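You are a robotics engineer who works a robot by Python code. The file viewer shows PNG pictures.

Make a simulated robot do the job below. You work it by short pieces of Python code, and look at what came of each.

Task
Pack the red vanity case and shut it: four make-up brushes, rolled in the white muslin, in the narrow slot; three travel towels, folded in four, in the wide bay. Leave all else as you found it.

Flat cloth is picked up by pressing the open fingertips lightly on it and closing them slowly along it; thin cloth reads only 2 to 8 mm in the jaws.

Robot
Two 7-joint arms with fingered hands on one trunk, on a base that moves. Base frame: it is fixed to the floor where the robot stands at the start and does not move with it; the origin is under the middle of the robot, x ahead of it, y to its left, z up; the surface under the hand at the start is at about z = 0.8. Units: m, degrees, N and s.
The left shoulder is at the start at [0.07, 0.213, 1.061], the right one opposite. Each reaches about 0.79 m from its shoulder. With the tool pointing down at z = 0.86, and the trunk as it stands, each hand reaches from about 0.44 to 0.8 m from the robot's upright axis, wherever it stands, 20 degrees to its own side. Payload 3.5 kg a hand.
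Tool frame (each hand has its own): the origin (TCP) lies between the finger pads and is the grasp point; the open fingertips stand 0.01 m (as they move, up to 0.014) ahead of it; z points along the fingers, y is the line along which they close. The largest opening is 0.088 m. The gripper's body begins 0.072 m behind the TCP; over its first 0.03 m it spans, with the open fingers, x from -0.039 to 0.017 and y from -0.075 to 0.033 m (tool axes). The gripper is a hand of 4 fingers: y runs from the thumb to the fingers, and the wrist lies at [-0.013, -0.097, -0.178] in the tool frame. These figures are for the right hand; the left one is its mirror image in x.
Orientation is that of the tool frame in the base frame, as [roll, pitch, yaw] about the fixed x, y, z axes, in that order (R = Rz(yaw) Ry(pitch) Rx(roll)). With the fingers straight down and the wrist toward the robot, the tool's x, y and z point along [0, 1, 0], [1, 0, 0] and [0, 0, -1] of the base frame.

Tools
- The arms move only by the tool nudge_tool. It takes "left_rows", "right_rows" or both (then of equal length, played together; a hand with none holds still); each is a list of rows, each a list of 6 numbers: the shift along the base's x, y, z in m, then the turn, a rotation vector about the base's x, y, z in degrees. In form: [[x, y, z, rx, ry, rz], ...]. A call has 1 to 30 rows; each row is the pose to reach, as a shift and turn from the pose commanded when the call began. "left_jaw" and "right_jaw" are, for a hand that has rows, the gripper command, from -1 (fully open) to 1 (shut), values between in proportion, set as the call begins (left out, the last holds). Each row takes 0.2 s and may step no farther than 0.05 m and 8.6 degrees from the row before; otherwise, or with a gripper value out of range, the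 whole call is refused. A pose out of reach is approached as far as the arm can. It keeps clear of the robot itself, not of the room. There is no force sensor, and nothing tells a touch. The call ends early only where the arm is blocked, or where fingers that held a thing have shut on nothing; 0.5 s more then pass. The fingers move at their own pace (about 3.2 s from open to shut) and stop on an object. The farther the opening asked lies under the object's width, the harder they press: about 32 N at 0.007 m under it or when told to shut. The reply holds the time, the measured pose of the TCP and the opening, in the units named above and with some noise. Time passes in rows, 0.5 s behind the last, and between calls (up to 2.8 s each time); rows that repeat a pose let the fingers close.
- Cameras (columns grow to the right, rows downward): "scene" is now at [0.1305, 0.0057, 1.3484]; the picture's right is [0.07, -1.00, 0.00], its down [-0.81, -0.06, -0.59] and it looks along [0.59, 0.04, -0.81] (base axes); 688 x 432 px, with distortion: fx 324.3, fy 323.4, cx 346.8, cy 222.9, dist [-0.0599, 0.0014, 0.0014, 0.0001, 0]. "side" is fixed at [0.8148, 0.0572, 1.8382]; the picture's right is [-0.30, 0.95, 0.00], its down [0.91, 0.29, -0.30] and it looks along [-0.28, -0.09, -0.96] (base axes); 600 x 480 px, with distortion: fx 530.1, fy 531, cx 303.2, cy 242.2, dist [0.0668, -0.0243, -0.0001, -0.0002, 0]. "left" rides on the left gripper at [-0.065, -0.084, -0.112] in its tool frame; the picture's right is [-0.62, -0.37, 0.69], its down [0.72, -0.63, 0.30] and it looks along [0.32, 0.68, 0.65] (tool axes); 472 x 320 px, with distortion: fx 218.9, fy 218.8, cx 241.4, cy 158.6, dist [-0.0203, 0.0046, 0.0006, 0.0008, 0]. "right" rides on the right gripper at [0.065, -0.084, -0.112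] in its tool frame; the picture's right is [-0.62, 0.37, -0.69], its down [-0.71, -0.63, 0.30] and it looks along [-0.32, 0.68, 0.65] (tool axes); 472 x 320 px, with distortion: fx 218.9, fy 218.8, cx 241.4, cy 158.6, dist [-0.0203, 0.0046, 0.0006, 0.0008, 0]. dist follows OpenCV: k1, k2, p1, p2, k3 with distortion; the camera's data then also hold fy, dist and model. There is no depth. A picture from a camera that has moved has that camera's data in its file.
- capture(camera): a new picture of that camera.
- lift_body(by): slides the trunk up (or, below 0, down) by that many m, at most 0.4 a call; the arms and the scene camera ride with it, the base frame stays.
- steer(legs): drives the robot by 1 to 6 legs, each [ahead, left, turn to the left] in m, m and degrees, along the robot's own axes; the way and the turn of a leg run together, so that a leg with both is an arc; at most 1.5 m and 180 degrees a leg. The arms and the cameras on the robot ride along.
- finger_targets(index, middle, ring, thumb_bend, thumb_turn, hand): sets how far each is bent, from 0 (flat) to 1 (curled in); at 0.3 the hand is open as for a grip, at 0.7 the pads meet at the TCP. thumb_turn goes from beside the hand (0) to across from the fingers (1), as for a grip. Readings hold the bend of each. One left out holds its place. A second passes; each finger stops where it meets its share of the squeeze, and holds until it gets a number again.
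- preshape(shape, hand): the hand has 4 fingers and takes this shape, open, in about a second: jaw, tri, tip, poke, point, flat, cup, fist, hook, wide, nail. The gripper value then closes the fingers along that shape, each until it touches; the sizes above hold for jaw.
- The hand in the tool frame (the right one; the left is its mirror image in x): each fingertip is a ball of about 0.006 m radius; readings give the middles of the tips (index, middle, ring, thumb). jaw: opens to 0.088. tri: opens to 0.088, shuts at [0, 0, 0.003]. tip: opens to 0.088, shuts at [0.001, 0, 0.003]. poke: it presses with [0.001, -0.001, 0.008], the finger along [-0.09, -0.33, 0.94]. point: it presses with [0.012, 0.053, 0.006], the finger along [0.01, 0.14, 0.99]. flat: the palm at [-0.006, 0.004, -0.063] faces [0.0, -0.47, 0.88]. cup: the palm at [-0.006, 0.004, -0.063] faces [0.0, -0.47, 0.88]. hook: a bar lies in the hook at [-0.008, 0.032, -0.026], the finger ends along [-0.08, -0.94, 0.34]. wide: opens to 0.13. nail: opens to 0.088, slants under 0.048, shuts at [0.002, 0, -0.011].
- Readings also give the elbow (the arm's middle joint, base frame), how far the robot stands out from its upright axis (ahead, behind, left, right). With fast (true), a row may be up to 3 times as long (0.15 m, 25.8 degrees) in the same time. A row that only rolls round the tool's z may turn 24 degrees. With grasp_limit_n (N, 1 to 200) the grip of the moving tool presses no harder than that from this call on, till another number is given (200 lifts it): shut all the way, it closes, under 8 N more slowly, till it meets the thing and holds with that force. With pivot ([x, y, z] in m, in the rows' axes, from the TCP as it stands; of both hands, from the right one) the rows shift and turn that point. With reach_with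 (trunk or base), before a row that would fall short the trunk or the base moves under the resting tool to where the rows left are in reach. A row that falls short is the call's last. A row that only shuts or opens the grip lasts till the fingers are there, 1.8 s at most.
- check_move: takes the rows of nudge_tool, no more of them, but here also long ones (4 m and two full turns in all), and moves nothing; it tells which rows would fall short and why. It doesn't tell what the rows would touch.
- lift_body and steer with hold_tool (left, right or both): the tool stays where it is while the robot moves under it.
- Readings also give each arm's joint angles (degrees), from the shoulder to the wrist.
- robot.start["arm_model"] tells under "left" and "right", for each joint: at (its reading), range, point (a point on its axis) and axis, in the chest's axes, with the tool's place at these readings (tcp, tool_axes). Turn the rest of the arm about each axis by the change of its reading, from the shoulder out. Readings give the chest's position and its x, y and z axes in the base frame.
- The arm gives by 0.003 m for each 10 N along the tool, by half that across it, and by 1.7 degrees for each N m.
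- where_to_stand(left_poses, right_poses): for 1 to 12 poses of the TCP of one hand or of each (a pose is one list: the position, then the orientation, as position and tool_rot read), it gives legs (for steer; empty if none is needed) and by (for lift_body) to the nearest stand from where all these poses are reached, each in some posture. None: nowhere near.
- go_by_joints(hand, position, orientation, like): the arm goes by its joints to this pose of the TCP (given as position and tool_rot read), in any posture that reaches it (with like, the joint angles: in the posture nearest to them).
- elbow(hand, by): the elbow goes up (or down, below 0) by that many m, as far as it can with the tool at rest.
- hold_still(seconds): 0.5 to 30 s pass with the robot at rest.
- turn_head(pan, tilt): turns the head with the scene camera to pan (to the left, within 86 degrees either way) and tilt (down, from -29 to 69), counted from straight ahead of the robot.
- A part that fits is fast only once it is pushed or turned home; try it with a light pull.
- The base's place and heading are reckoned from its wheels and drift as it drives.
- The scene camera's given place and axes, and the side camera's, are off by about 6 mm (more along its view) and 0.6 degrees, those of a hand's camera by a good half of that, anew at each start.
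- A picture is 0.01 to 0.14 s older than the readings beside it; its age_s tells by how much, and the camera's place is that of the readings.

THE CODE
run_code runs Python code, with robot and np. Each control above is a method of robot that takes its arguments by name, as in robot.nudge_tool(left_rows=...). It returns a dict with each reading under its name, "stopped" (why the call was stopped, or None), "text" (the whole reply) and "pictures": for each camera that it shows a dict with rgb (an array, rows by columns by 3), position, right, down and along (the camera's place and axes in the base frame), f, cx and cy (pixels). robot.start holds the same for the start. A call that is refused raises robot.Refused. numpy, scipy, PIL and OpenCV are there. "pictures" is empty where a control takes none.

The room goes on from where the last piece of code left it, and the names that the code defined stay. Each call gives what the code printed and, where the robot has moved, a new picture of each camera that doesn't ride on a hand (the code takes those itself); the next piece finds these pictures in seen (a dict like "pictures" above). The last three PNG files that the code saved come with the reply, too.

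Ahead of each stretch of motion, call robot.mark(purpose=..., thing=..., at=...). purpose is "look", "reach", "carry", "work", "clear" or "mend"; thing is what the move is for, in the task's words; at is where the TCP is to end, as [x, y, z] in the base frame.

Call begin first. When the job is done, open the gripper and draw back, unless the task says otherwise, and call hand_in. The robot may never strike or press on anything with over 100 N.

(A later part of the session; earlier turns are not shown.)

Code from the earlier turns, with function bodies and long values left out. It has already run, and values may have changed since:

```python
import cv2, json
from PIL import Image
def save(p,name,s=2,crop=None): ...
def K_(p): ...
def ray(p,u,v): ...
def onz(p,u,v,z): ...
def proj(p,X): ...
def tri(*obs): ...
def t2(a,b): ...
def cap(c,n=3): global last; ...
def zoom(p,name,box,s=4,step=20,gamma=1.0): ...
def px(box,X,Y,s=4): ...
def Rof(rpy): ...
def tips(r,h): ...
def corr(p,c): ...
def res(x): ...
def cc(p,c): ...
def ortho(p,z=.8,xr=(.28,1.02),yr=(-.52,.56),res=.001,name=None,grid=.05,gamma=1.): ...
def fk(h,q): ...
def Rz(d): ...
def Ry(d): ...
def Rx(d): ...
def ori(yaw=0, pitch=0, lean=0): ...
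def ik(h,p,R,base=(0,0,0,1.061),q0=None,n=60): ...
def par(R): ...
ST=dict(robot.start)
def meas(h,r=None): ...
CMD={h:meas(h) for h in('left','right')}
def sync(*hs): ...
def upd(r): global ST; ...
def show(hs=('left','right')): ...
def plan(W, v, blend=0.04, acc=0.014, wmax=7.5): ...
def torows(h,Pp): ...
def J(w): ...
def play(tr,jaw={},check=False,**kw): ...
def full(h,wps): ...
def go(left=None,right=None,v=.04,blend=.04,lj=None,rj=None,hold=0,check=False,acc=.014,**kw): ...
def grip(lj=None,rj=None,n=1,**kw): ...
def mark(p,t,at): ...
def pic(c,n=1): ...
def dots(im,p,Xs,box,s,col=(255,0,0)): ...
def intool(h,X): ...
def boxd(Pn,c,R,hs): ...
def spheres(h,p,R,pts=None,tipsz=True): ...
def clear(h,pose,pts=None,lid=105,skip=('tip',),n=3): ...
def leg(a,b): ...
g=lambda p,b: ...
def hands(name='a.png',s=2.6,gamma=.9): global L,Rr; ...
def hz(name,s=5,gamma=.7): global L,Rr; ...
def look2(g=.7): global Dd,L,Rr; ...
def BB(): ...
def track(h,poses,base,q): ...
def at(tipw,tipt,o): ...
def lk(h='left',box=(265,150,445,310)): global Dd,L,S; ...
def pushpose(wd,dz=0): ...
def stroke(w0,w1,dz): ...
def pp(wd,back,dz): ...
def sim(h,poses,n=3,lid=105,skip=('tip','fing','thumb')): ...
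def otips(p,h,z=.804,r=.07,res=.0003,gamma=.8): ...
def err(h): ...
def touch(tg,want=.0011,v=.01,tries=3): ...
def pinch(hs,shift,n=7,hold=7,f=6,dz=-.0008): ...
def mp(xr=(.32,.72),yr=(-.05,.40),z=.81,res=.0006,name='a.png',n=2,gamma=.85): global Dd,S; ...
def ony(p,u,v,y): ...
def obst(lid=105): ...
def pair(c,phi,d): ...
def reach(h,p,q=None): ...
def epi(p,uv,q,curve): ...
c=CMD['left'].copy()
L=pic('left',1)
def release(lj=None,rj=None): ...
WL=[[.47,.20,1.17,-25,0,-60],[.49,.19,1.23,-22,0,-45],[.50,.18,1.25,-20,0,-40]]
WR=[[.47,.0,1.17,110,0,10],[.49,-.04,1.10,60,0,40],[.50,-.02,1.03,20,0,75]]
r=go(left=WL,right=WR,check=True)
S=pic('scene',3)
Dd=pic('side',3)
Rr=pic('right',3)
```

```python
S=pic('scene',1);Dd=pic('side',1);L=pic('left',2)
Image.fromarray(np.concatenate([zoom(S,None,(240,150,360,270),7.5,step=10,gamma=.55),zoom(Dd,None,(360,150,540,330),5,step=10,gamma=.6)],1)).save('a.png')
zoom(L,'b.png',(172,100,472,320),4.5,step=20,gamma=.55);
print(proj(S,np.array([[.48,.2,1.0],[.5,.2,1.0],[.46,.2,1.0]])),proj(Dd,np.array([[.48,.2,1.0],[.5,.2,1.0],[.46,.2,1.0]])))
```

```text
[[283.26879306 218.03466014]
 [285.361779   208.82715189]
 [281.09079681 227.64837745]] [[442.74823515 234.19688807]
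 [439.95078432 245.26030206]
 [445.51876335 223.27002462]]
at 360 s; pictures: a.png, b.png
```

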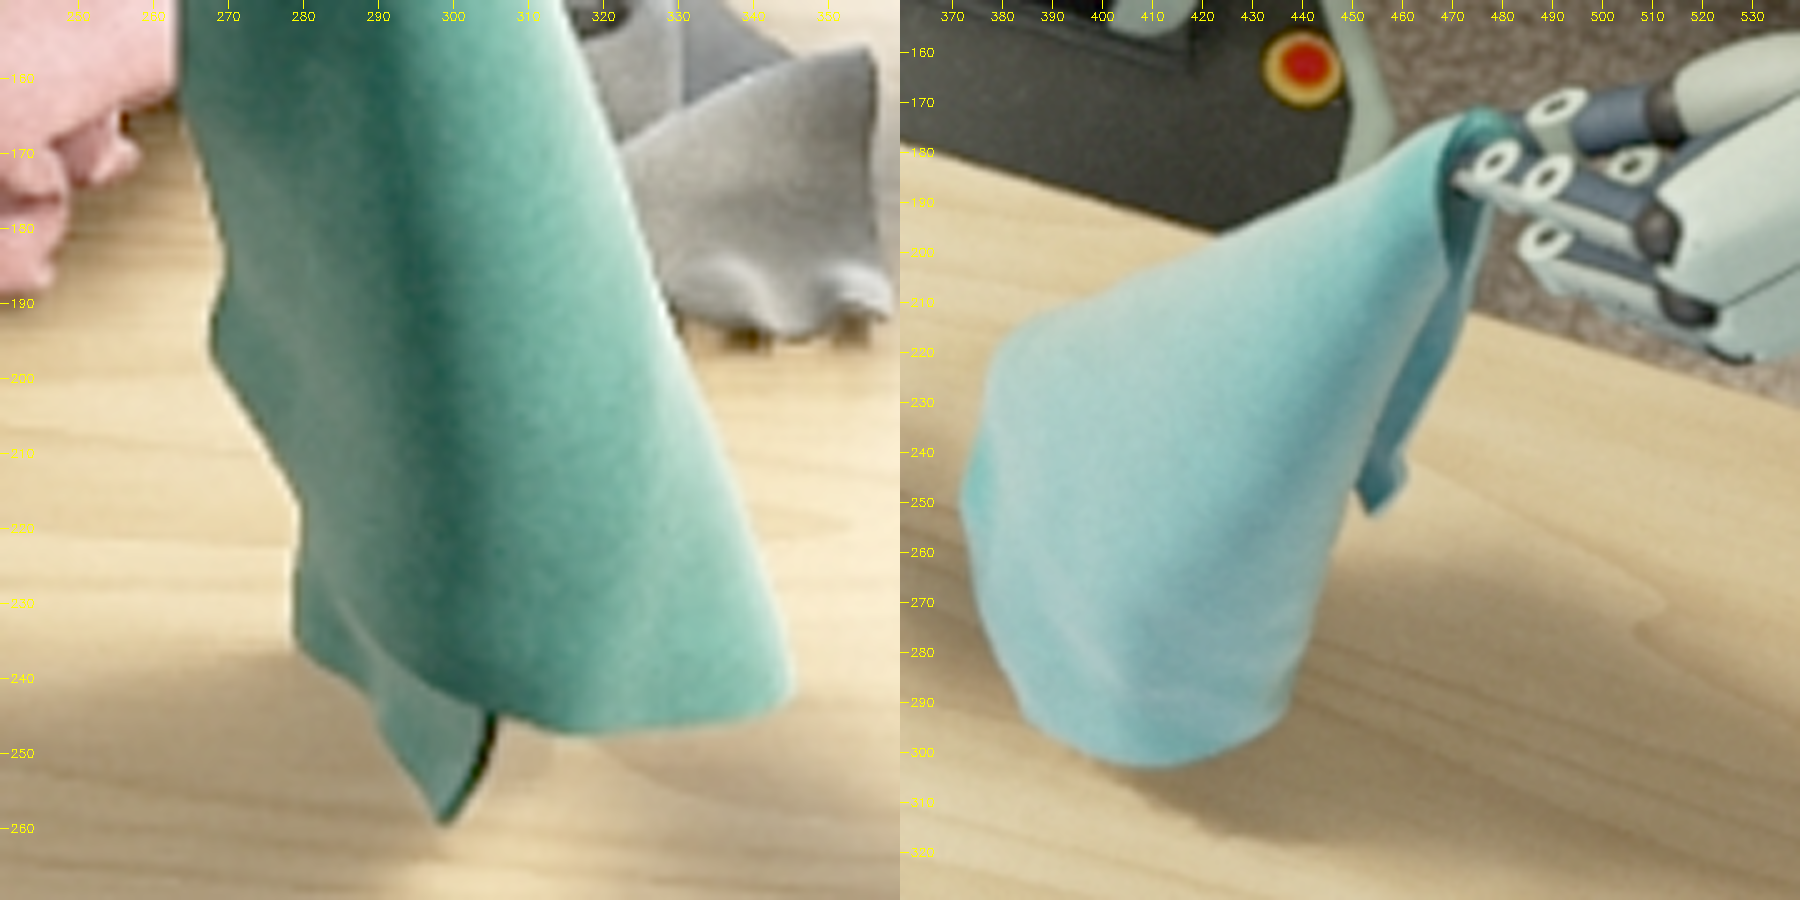

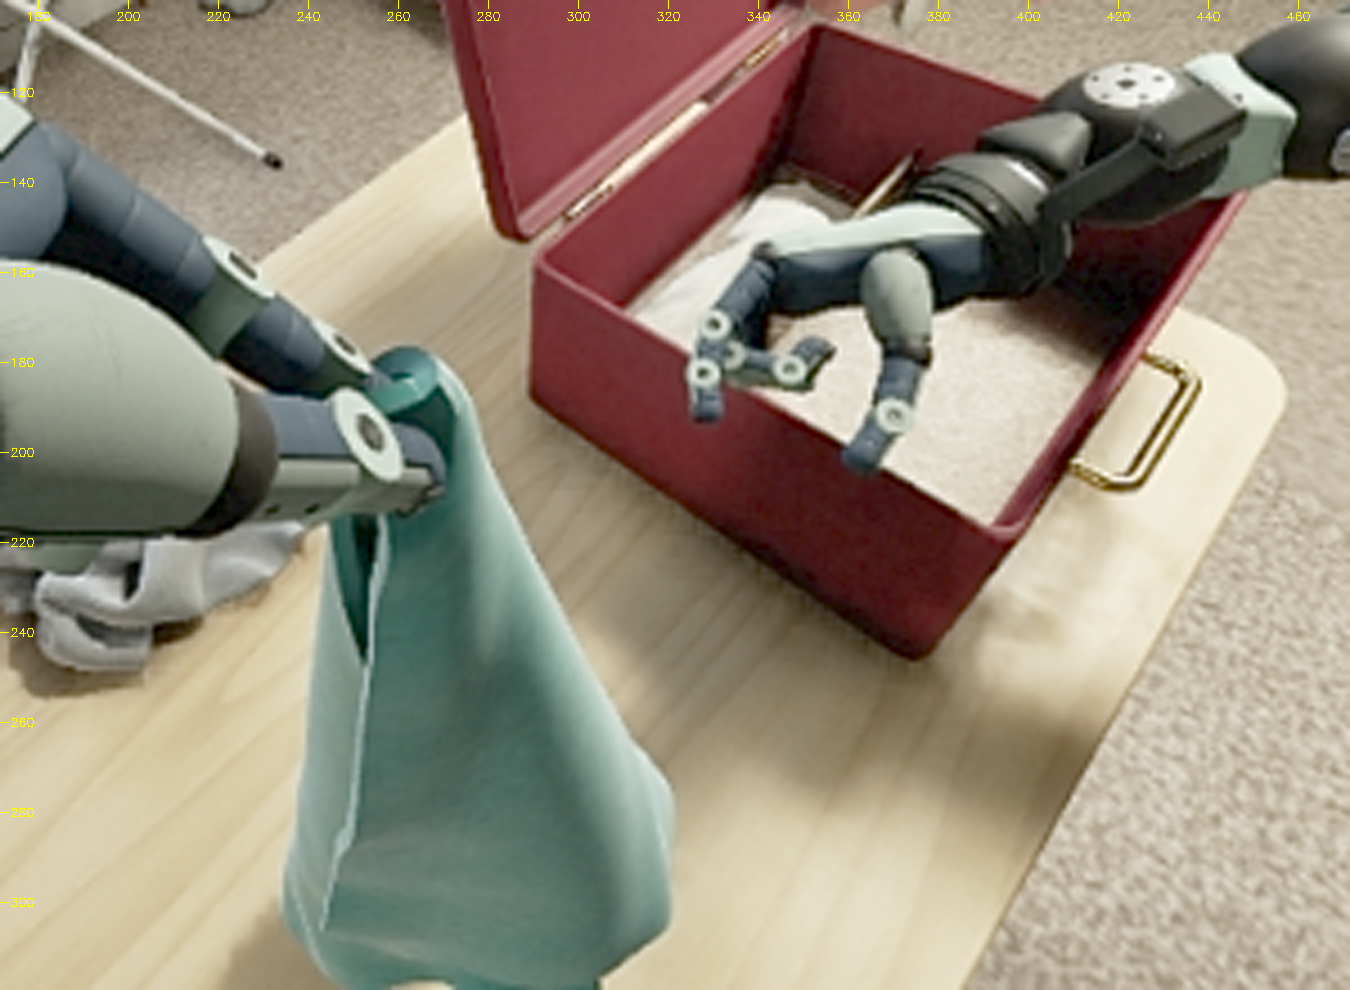

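```python
print(tri((S,267.5,197),(Dd,453,252),(L,244,306)),tri((S,298,259),(Dd,400,260)))
for hd in (-120,-135):
    WL=[[.48,.20,1.22,-70,0,-18],[.46,.21,1.20,hd,0,0]]
    sim('left',WL);r=go(left=WL,check=True)
```

```text
(array([0.5072, 0.2241, 1.017 ]), [0.0059, 0.0056, 0.0042]) (array([0.4912, 0.1778, 0.8435]), [0.0178, 0.0178])
left [0.48, 0.2, 1.22, -70.0, 0.0, -18.0] e 0.0 [149, 32, 45, 82, 25, -73, -63] elb [0.24 0.42 1.37] (0.364, 'lid', 'palm')
left [0.46, 0.21, 1.2, -120.0, 0.0, 0.0] e 0.0 [150, 26, 35, 82, 4, -89, -99] elb [0.25 0.4  1.38] (0.365, 'lid', 'palm')
19 rows; every row is in reach
left fingertips at the last pose, as now bent (base frame): [[0.456, 0.207, 1.196], [0.467, 0.208, 1.25], [0.479, 0.202, 1.255], [0.463, 0.216, 1.196]]
left [0.48, 0.2, 1.22, -70.0, 0.0, -18.0] e 0.0 [149, 32, 45, 82, 25, -73, -63] elb [0.24 0.42 1.37] (0.364, 'lid', 'palm')
left [0.46, 0.21, 1.2, -135.0, 0.0, 0.0] e 0.0 [147, 23, 35, 77, -4, -98, -105] elb [0.26 0.38 1.37] (0.364, 'lid', 'palm')
21 rows; every row is in reach
left fingertips at the last pose, as now bent (base frame): [[0.455, 0.208, 1.196], [0.466, 0.207, 1.25], [0.476, 0.197, 1.255], [0.464, 0.215, 1.196]]
at 360 s; pictures: scene, side
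```

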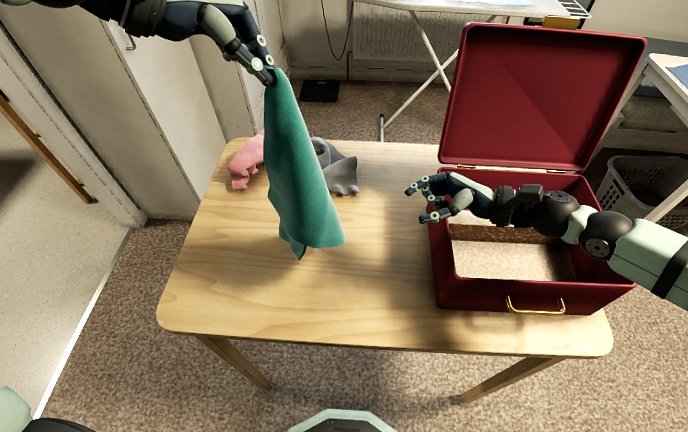

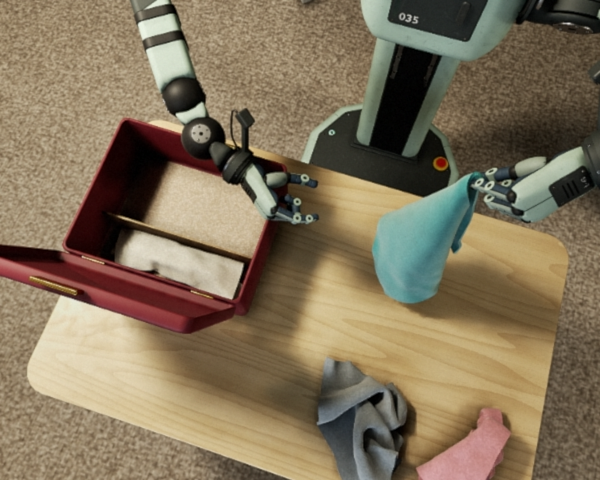

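```python
mark('work','teal travel towel',[.47,.20,1.205])
go(left=[[.485,.195,1.235,-70,0,-18],[.47,.20,1.205,-130,0,0]],v=.04,blend=.06,acc=.012)
show(['left'])
```

```text
left at [0.4695 0.2    1.2054] [-1.302e+02  1.000e-01  0.000e+00] err [-0.5  0.   0.4] w 0.0 q [147.2, 20.6, 38.1, 74.4, 12.8, -96.8, -114.3]
t 364.8 base [0.0255, 0.0687, 0.7] chest [0.0273, 0.071, 1.1517] stopped None
at 365 s; pictures: scene, side
```

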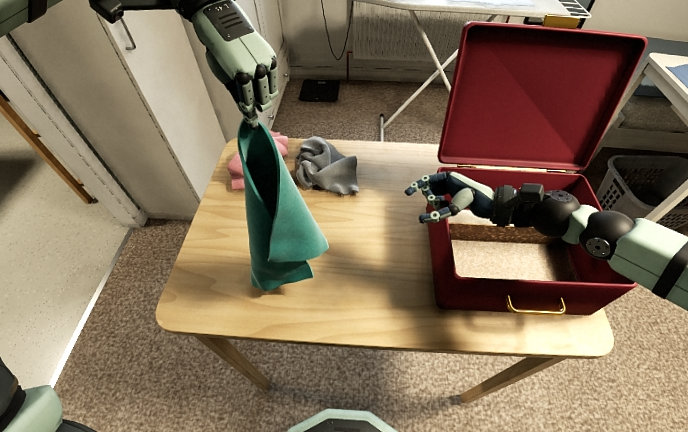

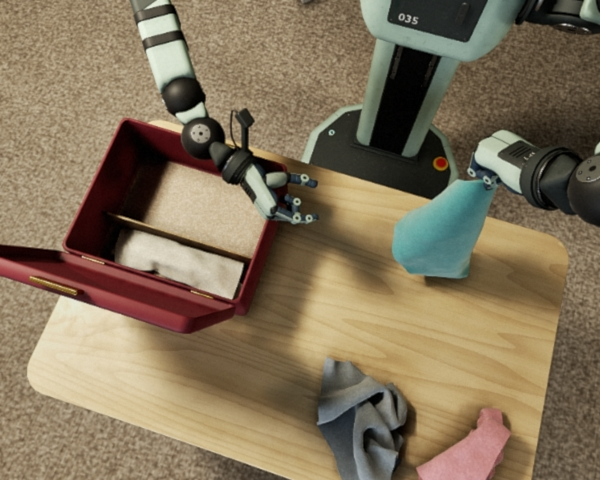

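```python
S=pic('scene',2);Dd=pic('side',2);Rr=pic('right',2);L=pic('left',2)
Image.fromarray(np.concatenate([zoom(S,None,(210,100,390,300),4.5,step=10,gamma=.55),zoom(Dd,None,(360,130,540,310),5,step=10,gamma=.6)],1)).save('a.png')
Image.fromarray(np.concatenate([zoom(Rr,None,(0,0,300,320),3,step=20,gamma=.55),zoom(L,None,(172,100,472,320),3,step=20,gamma=.55).repeat(1,0)[:660]if False else cv2.copyMakeBorder(zoom(L,None,(172,100,472,320),3,step=20,gamma=.55),0,300,0,0,0)],1)).save('b.png')
```

```text
at 369 s; pictures: a.png, b.png
```

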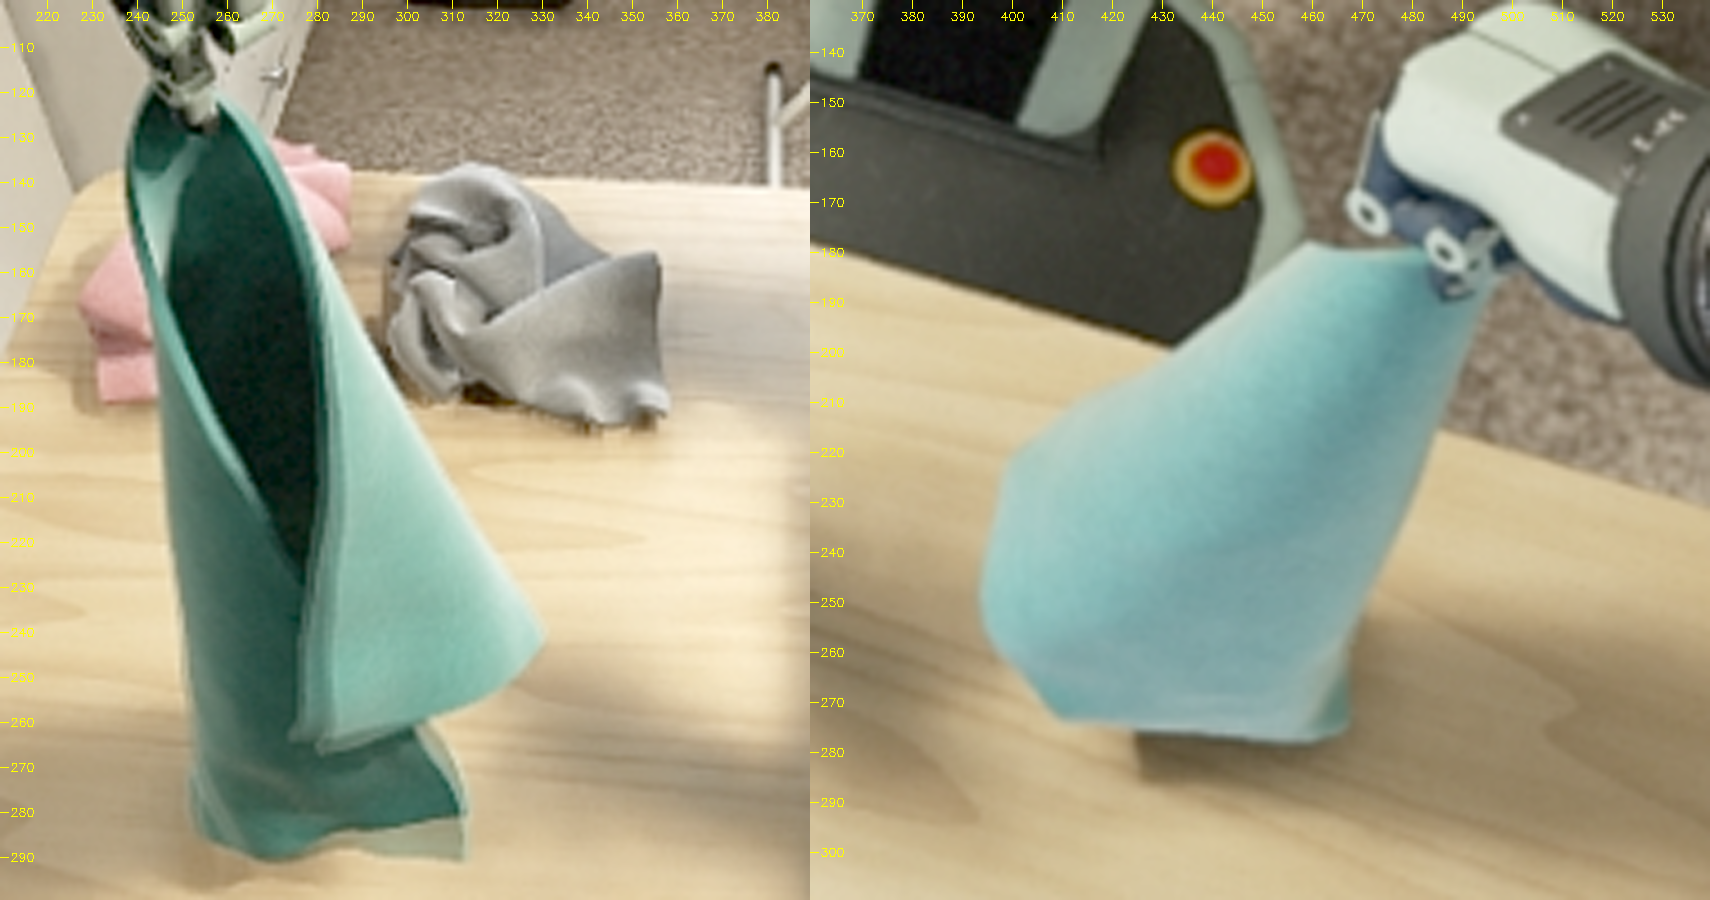

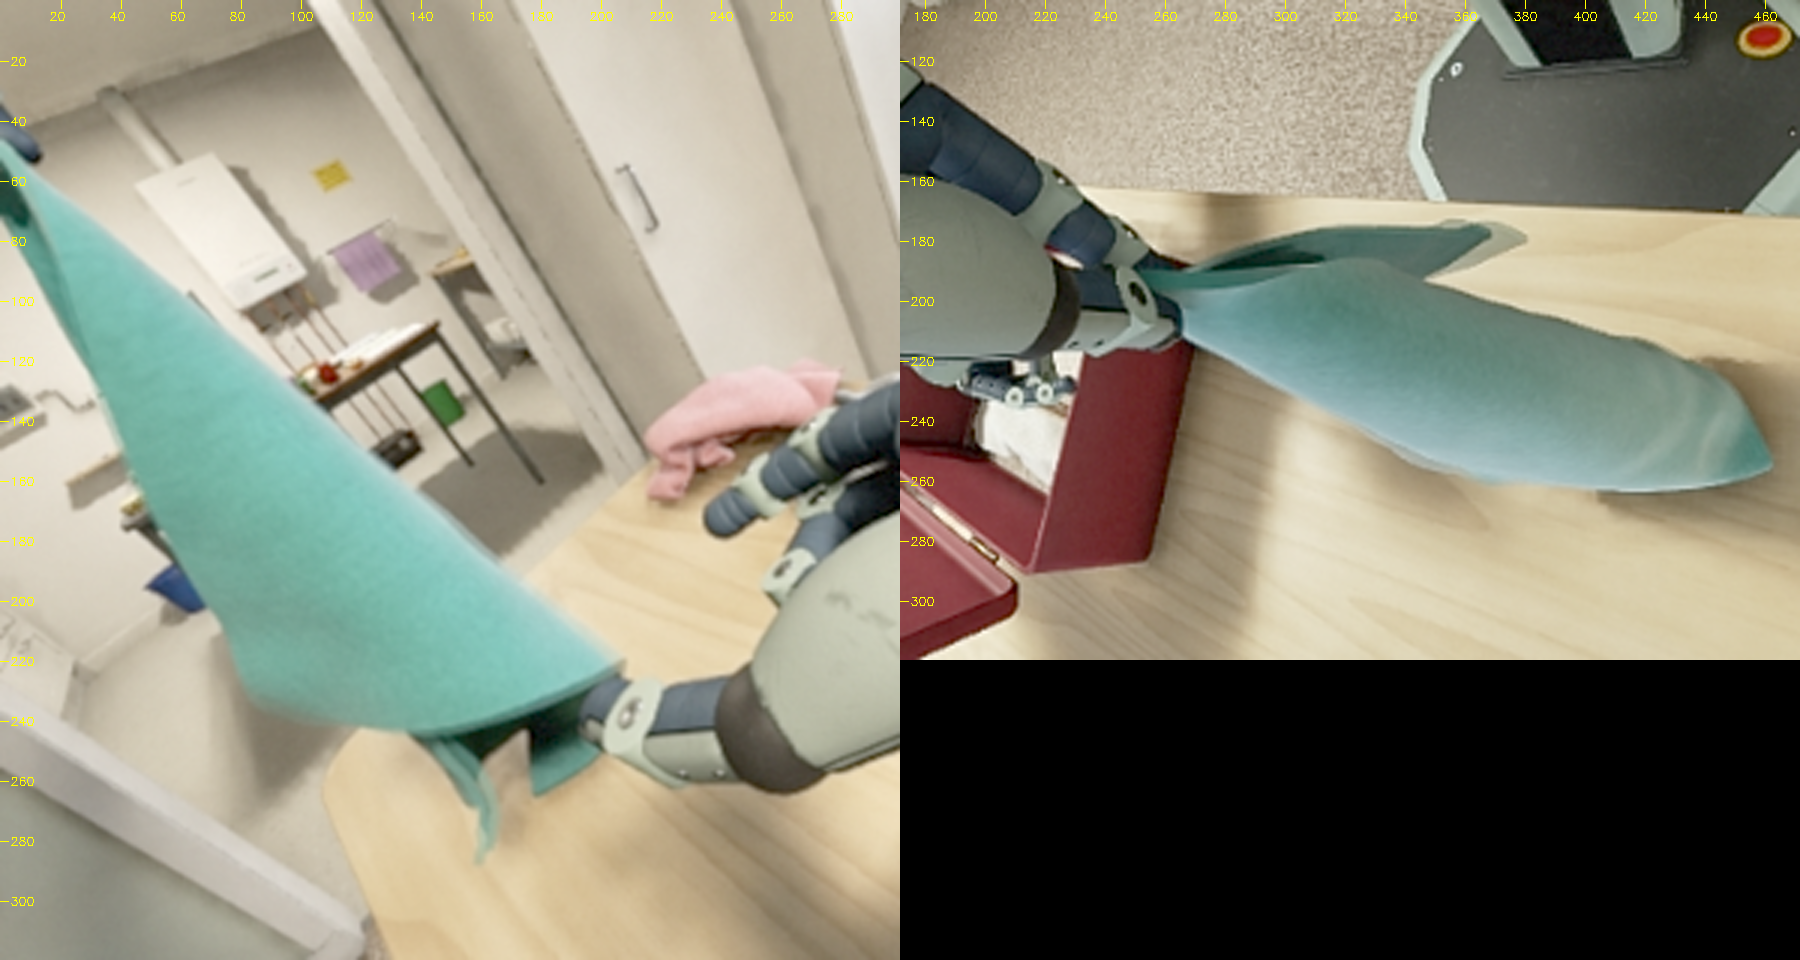

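```python
S=pic('scene',1);Rr=pic('right',1);L=pic('left',1)
Image.fromarray(np.concatenate([zoom(S,None,(250,190,350,290),7,step=10,gamma=.55),zoom(Rr,None,(50,160,190,300),5,step=10,gamma=.55),zoom(L,None,(320,130,420,230),7,step=10,gamma=.55)],1)).save('a.png')
```

```text
at 372 s; pictures: none, as the robot has not moved
```

```python
S=pic('scene',1);Rr=pic('right',1);L=pic('left',1)
im=np.concatenate([zoom(S,None,(250,190,350,290),7,step=10,gamma=.55),zoom(Rr,None,(50,160,190,300),5,step=10,gamma=.55),zoom(L,None,(320,130,420,230),7,step=10,gamma=.55)],1)
print(im.shape);Image.fromarray(im[:,:1400]).save('a.png');Image.fromarray(im[:,1400:]).save('b.png')
```

```text
(700, 2100, 3)
at 372 s; pictures: a.png, b.png
```

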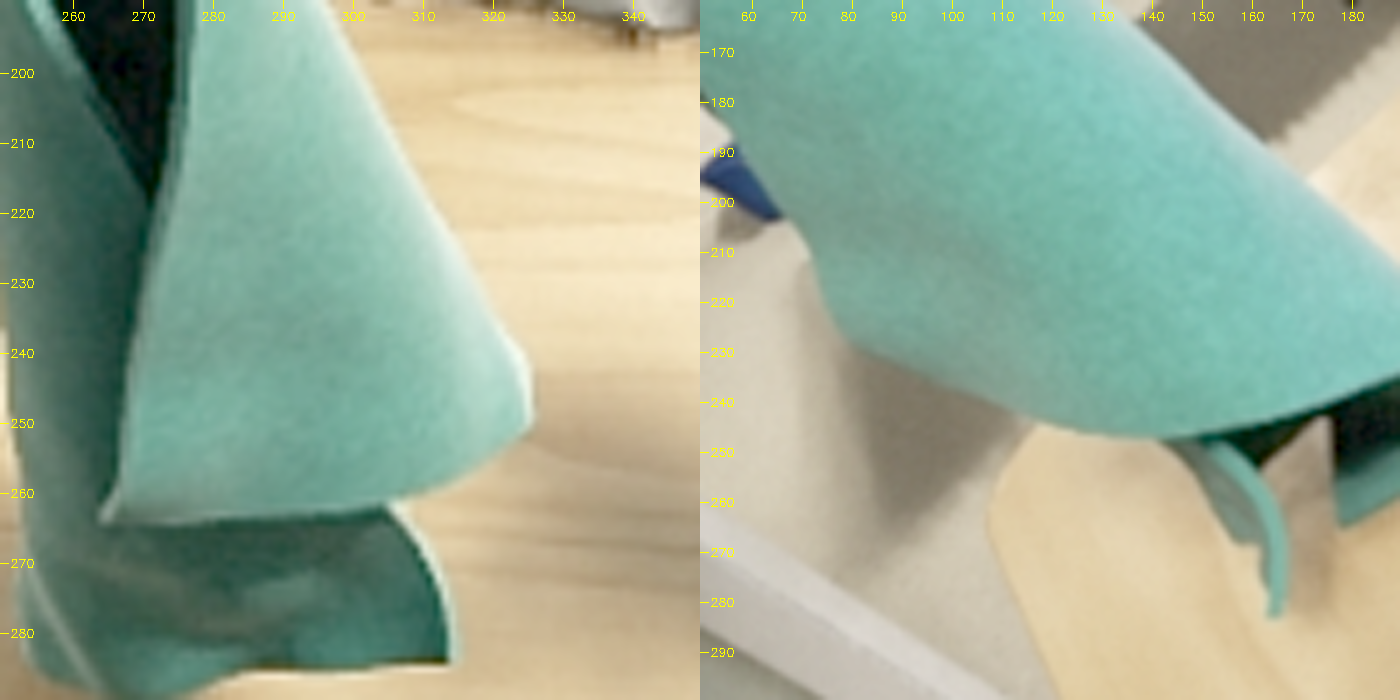

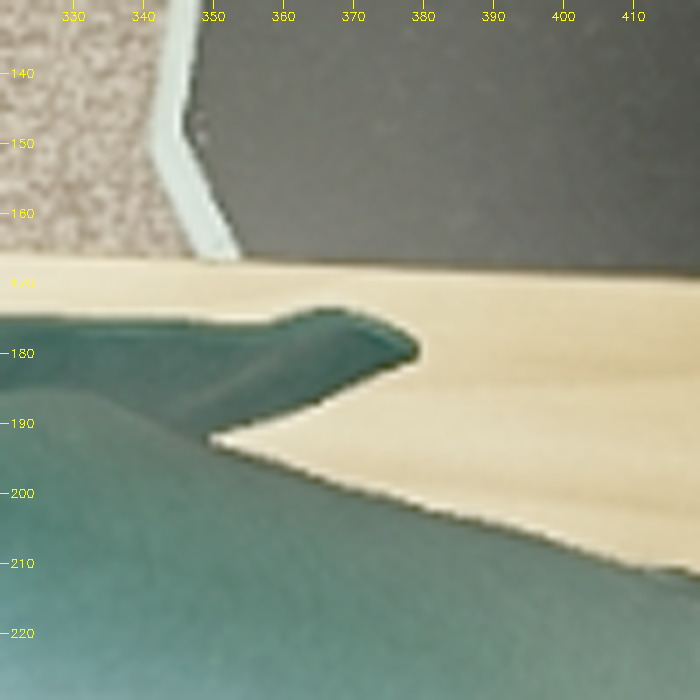

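```python
WL=[[.53,.205,1.215,-70,0,0],[.57,.21,1.205,-15,0,0],[.57,.21,1.185,-15,0,0]]
WR=[[.49,-.02,1.03,5,0,70],[.48,-.01,1.02,-15,0,65],[.48,0,1.02,-20,0,62]]
sim('right',WR)
r=go(left=WL,right=WR,check=True)
if 'every row' in r['text']: go(left=WL,right=WR,v=.03,blend=.04,acc=.008,rj=J(.04))
show(['left','right'])
```

```text
right [0.49, -0.02, 1.03, 5.0, 0.0, 70.0] e 0.0 [98, 71, 67, 125, 2, -1, -20] elb [ 0.22 -0.41  1.16] (0.07, 'lwall', 'palm')
right [0.48, -0.01, 1.02, -15.0, 0.0, 65.0] e 0.0 [97, 69, 66, 140, 4, 36, -15] elb [ 0.23 -0.41  1.16] (0.072, 'lwall', 'palm')
right [0.48, 0.0, 1.02, -20.0, 0.0, 62.0] e 0.0022 [97, 64, 72, 142, 15, 47, -4] elb [ 0.26 -0.39  1.16] (0.073, 'lwall', 'palm')
20 rows; every row is in reach
left fingertips at the last pose, as now bent (base frame): [[0.573, 0.207, 1.181], [0.57, 0.218, 1.235], [0.572, 0.232, 1.24], [0.565, 0.215, 1.182]]
right fingertips at the last pose, as now bent (base frame): [[0.508, -0.008, 1.018], [0.464, -0.035, 1.032], [0.457, -0.046, 1.023], [0.454, 0.012, 1.018]]
left at [0.5694 0.2103 1.185 ] [-15.3   0.1  -0.1] err [-0.6  0.3  0. ] w 0.0 q [150.2, 25.1, 52.0, 90.1, 53.4, -25.7, -36.0]
right at [ 4.8000e-01 -4.0000e-04  1.0205e+00] [-20.   -0.2  62. ] err [ 0.  -0.4  0.5] w 0.0403 q [103.0, 63.5, 65.7, 142.8, 13.0, 47.0, -3.5]
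t 377.6 base [0.0255, 0.0687, 0.7] chest [0.0266, 0.0715, 1.1509] stopped None
at 378 s; pictures: scene, side
```

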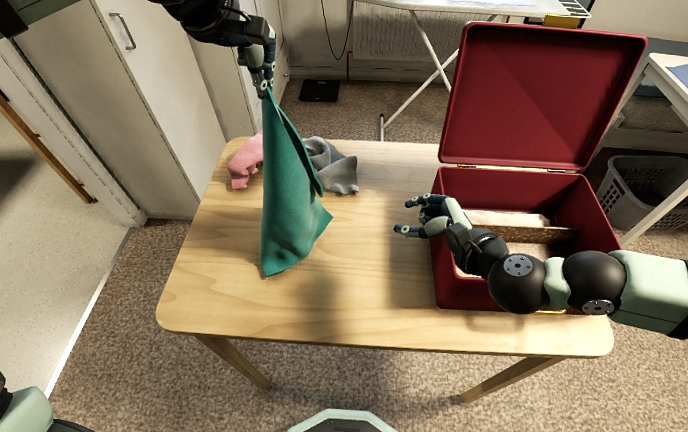

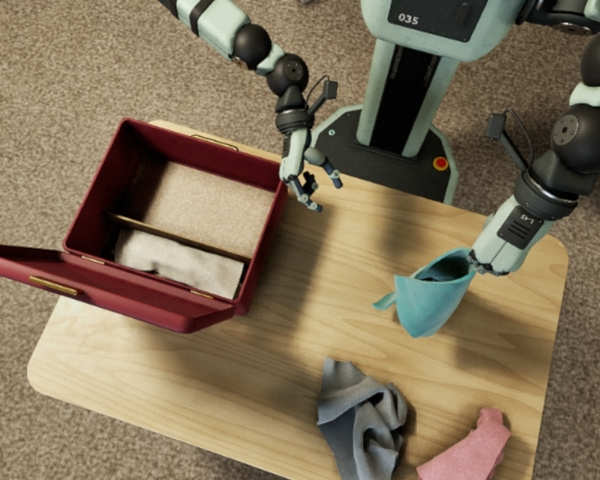

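```python
S=pic('scene',1);Dd=pic('side',1);Rr=pic('right',1)
Image.fromarray(np.concatenate([zoom(S,None,(220,70,400,270),4.5,step=10,gamma=.55),zoom(Dd,None,(360,200,540,380),5,step=10,gamma=.6)],1)).save('a.png')
zoom(Rr,'b.png',(0,0,300,320),3,step=20,gamma=.55);
```

```text
at 379 s; pictures: a.png, b.png
```

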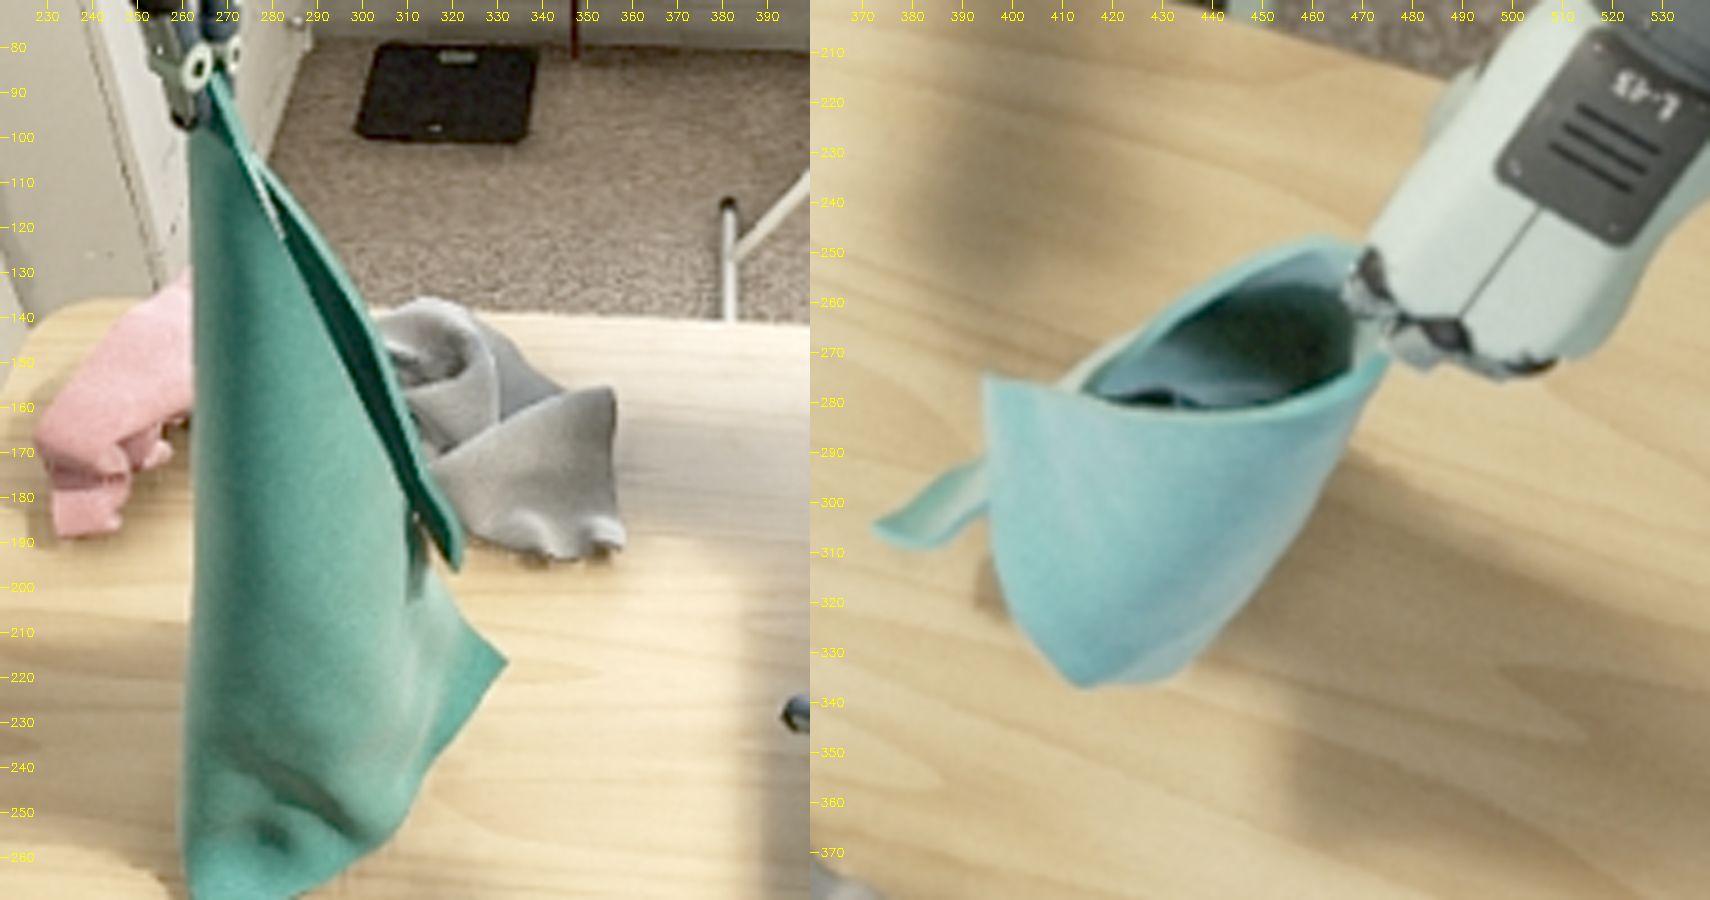

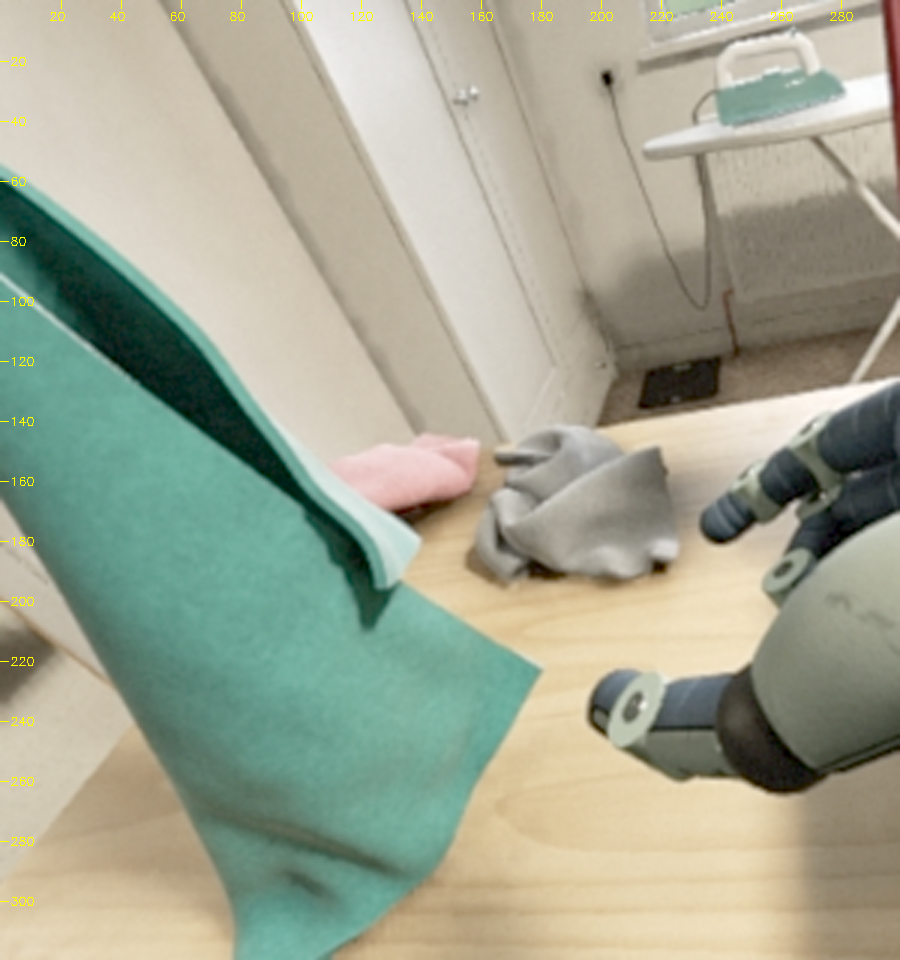

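```python
K=tri((S,321,196.5),(Dd,394.5,275),(Rr,126,195.5));print(K)
print('long-edge corner',tri((S,332,217),(Dd,372,305),(Rr,180,223)))
print('up',[epi(Dd,uv,Rr,[(126,195),(122,183),(105,165),(85,140),(60,105)]) for uv in [(403,277),(415,280),(430,283)]])
print('lo',[epi(Dd,uv,Rr,[(126,195),(133,193),(139,181),(135,175)]) for uv in [(395,285),(396,297)]])
for h,ln in [(-55,65),(-65,65),(-45,65)]: reach('right',[.56,.14,.97,h,0,ln])
```

```text
(array([0.56  , 0.1466, 0.964 ]), [0.0007, 0.0013, 0.0014])
long-edge corner (array([0.5969, 0.1323, 0.8518]), [0.0012, 0.0012, 0.0006])
up [(array([0.5704, 0.1556, 1.0012]), 0.0, array([107.6, 167.8])), (array([0.5822, 0.1688, 1.0456]), 0.0, array([ 79.9, 132.8])), (array([0.5921, 0.1831, 1.0774]), 0.004, array([ 60., 105.]))]
lo [(array([0.5741, 0.1517, 0.9526]), 0.0, array([132.8, 193.1])), (array([0.5919, 0.1592, 0.9461]), 0.0, array([135.8, 187.5]))]
right [0.56, 0.14, 0.97, -55.0, 0.0, 65.0] e 0.0 [68, 11, 91, 107, 11, 100, -4] [(0.05, 'front', 'upper'), (0.058, 'lwall', 'fore')]
right [0.56, 0.14, 0.97, -65.0, 0.0, 65.0] e 0.0 [68, 5, 89, 100, 3, 110, -6] [(0.049, 'front', 'upper'), (0.056, 'lwall', 'fore')]
right [0.56, 0.14, 0.97, -45.0, 0.0, 65.0] e 0.0001 [70, 17, 92, 111, 20, 89, 1] [(0.059, 'front', 'upper'), (0.067, 'lwall', 'fore')]
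at 379 s; pictures: none, as the robot has not moved
```

```python
o=[-48,0,58];Z=ori(*o)[:,2];Y=ori(*o)[:,1]
G=np.array([.5765,.1545,.969])+.002*Y-.003*Z
W=[list(G-.075*Z)+o,list(G-.035*Z)+o]
sim('right',W+[list(G)+o]);r=go(right=W+[list(G)+o],check=True)
mark('reach','teal travel towel',list(G))
if 'every row' in r['text']: go(right=W,v=.035,blend=.03,rj=J(.024))
show(['right']);print(ST['right_elbow'],G)
S=pic('scene',1);Dd=pic('side',1);Rr=pic('right',1)
a=zoom(Rr,None,(130,130,260,250),7.5,step=10,gamma=.55)
for t,c in [(G+.003*Z+.017*Y,(255,0,0)),(G+.003*Z-.017*Y,(255,0,0)),(K[0],(255,255,0))]:
    u,v=proj(Rr,np.array([t]))[0];cv2.circle(a,(int((u-129.5)*7.5),int((v-129.5)*7.5)),8,c,2)
Image.fromarray(np.concatenate([a,zoom(Dd,None,(350,230,440,320),10,step=10,gamma=.6)],1)).save('a.png')
```

```text
right [0.529, 0.109, 1.01, -48.0, 0.0, 58.0] e 0.0001 [126, -13, 58, 117, 82, 36, 115] elb [ 0.33 -0.05  1.3 ] (0.085, 'lwall', 'palm')
right [0.554, 0.131, 0.989, -48.0, 0.0, 58.0] e 0.0002 [121, -16, 55, 107, 77, 38, 108] elb [ 0.34 -0.04  1.28] (0.154, 'lwall', 'palm')
right [0.576, 0.151, 0.971, -48.0, 0.0, 58.0] e 0.0001 [117, -18, 52, 98, 72, 38, 101] elb [ 0.35 -0.03  1.26] (0.165, 'lwall', 'palm')
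9 rows; every row is in reach
right fingertips at the last pose, as now bent (base frame): [[0.595, 0.133, 0.969], [0.546, 0.129, 0.985], [0.535, 0.122, 0.977], [0.559, 0.172, 0.969]]
right at [0.5544 0.131  0.9887] [-48.   -0.2  58.1] err [ 0.5 -0.5 -0.4] w 0.0234 q [123.0, -16.7, 53.1, 108.1, 75.0, 37.3, 109.4]
t 381.9 base [0.0255, 0.0687, 0.7] chest [0.0272, 0.073, 1.1512] stopped None
[0.335, -0.032, 1.2868] [0.57594759 0.15131135 0.97058976]
at 383 s; pictures: scene, side, a.png
```

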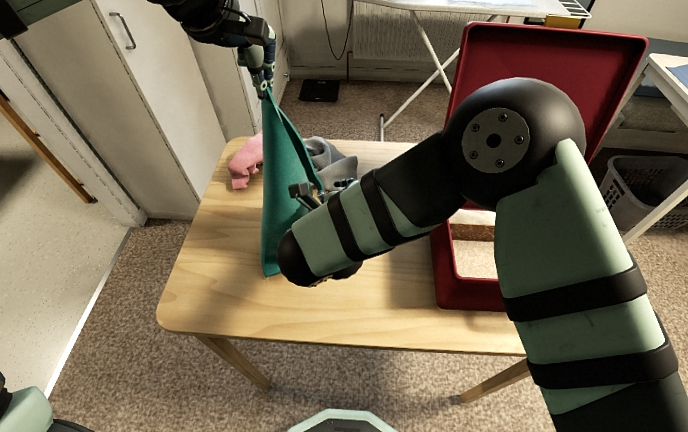

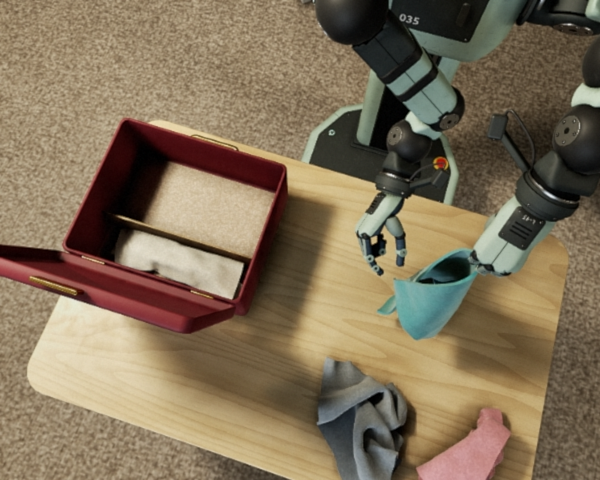

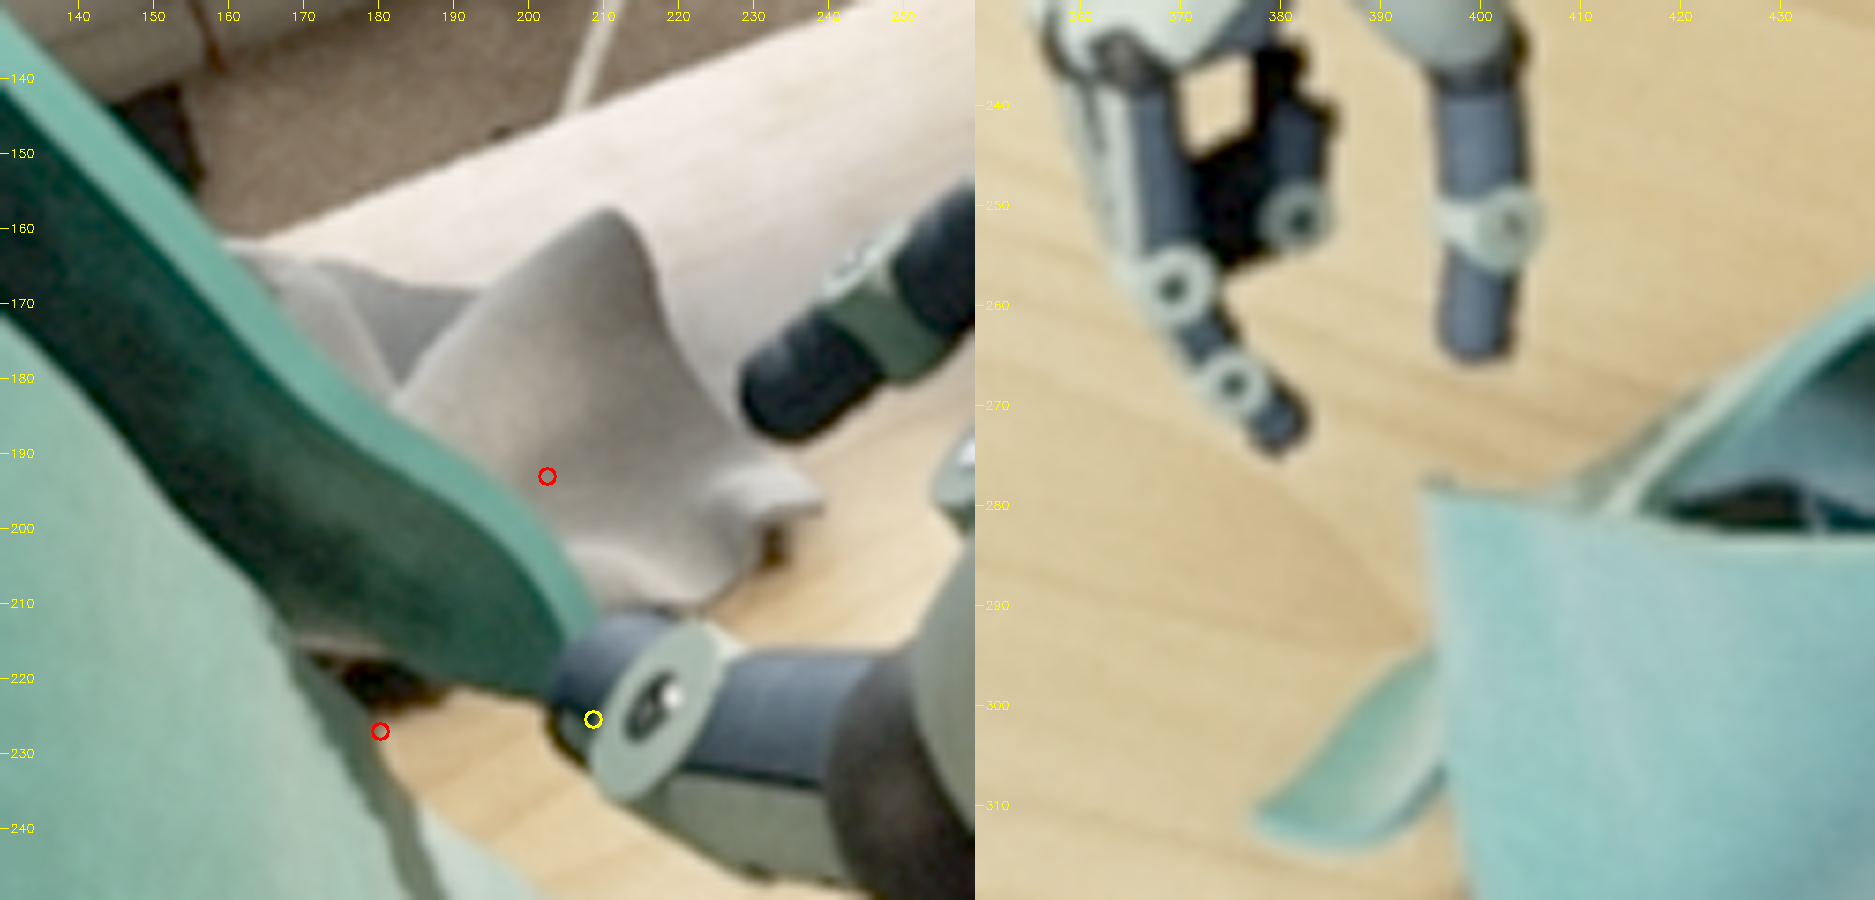

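```python
go(right=[list(G+[.004,.002,0])+o],v=.015)
grip(rj=1,n=1,grasp_limit_n=7)
show(['right']);print(ST['right_fingertips'])
Dd=pic('side',1);Rr=pic('right',1)
Image.fromarray(np.concatenate([zoom(Rr,None,(130,130,260,250),7.5,step=10,gamma=.55),zoom(Dd,None,(350,230,440,320),10,step=10,gamma=.6)],1)).save('a.png')
def PP(c,phi,d,z,hl,hr,ll=0,lr=0,dz=0):
    l,r=pair(c,phi,d);return l+[z+dz/2,hl,0,ll],r+[z-dz/2,hr,0,lr]
def both(Ws,**kw): return go(left=[w[0] for w in Ws],right=[w[1] for w in Ws],**kw)
Ws=[([.575,.25,1.185,-45,0,-5],[.53,.14,1.05,-30,0,42]),([.56,.31,1.17,-80,0,-5],[.44,.18,1.14,5,0,22]),PP((.455,.27),-45,.222,1.16,-110,25,0,15)]
print(Ws[-1]);sim('left',[w[0] for w in Ws]);sim('right',[w[1] for w in Ws]);both(Ws,check=True);
```

```text
right at [0.5802 0.1527 0.9699] [-48.1  -0.1  58.1] err [ 0.3 -0.6 -0.7] w 0.0 q [118.6, -19.2, 50.3, 97.8, 69.3, 37.4, 101.8]
t 385.8 base [0.0255, 0.0687, 0.7] chest [0.0272, 0.0731, 1.1512] stopped None
[[0.0003, 0.0048, 0.0046], [-0.0071, -0.0026, -0.0435], [-0.0208, -0.006, -0.0493], [-0.0002, -0.0104, 0.0032]]
([np.float64(0.5334888527117068), np.float64(0.3484888527117068), 1.16, -110, 0, 0], [np.float64(0.37651114728829327), np.float64(0.19151114728829324), 1.16, 25, 0, 15])
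left [0.575, 0.25, 1.185, -45.0, 0.0, -5.0] e 0.0 [145, 32, 47, 77, 41, -49, -68] elb [0.26 0.42 1.35] (0.339, 'lid', 'palm')
left [0.56, 0.31, 1.17, -80.0, 0.0, -5.0] e 0.0 [140, 28, 31, 61, 28, -83, -99] elb [0.28 0.41 1.34] (0.364, 'table', 'upper')
left [0.533, 0.348, 1.16, -110.0, 0.0, 0.0] e 0.0 [139, 27, 20, 58, 11, -99, -119] elb [0.29 0.41 1.34] (0.364, 'table', 'upper')
right [0.53, 0.14, 1.05, -30.0, 0.0, 42.0] e 0.0 [136, -1, 60, 113, 56, 21, 69] elb [ 0.31 -0.11  1.36] (0.179, 'lwall', 'palm')
right [0.44, 0.18, 1.14, 5.0, 0.0, 22.0] e 0.0 [150, 6, 71, 110, 47, -10, 28] elb [ 0.25 -0.15  1.4 ] (0.23, 'lwall', 'palm')
right [0.377, 0.192, 1.16, 25.0, 0.0, 15.0] e 0.0 [154, 8, 76, 112, 43, -18, 13] elb [ 0.23 -0.16  1.41] (0.32, 'front', 'upper')
18 rows; every row is in reach
left fingertips at the last pose, as now bent (base frame): [[0.53, 0.346, 1.156], [0.54, 0.348, 1.21], [0.554, 0.344, 1.215], [0.537, 0.353, 1.156]]
right fingertips at the last pose, as now bent (base frame): [[0.38, 0.195, 1.156], [0.381, 0.174, 1.199], [0.385, 0.159, 1.201], [0.367, 0.188, 1.157]]
at 386 s; pictures: scene, side, a.png
```

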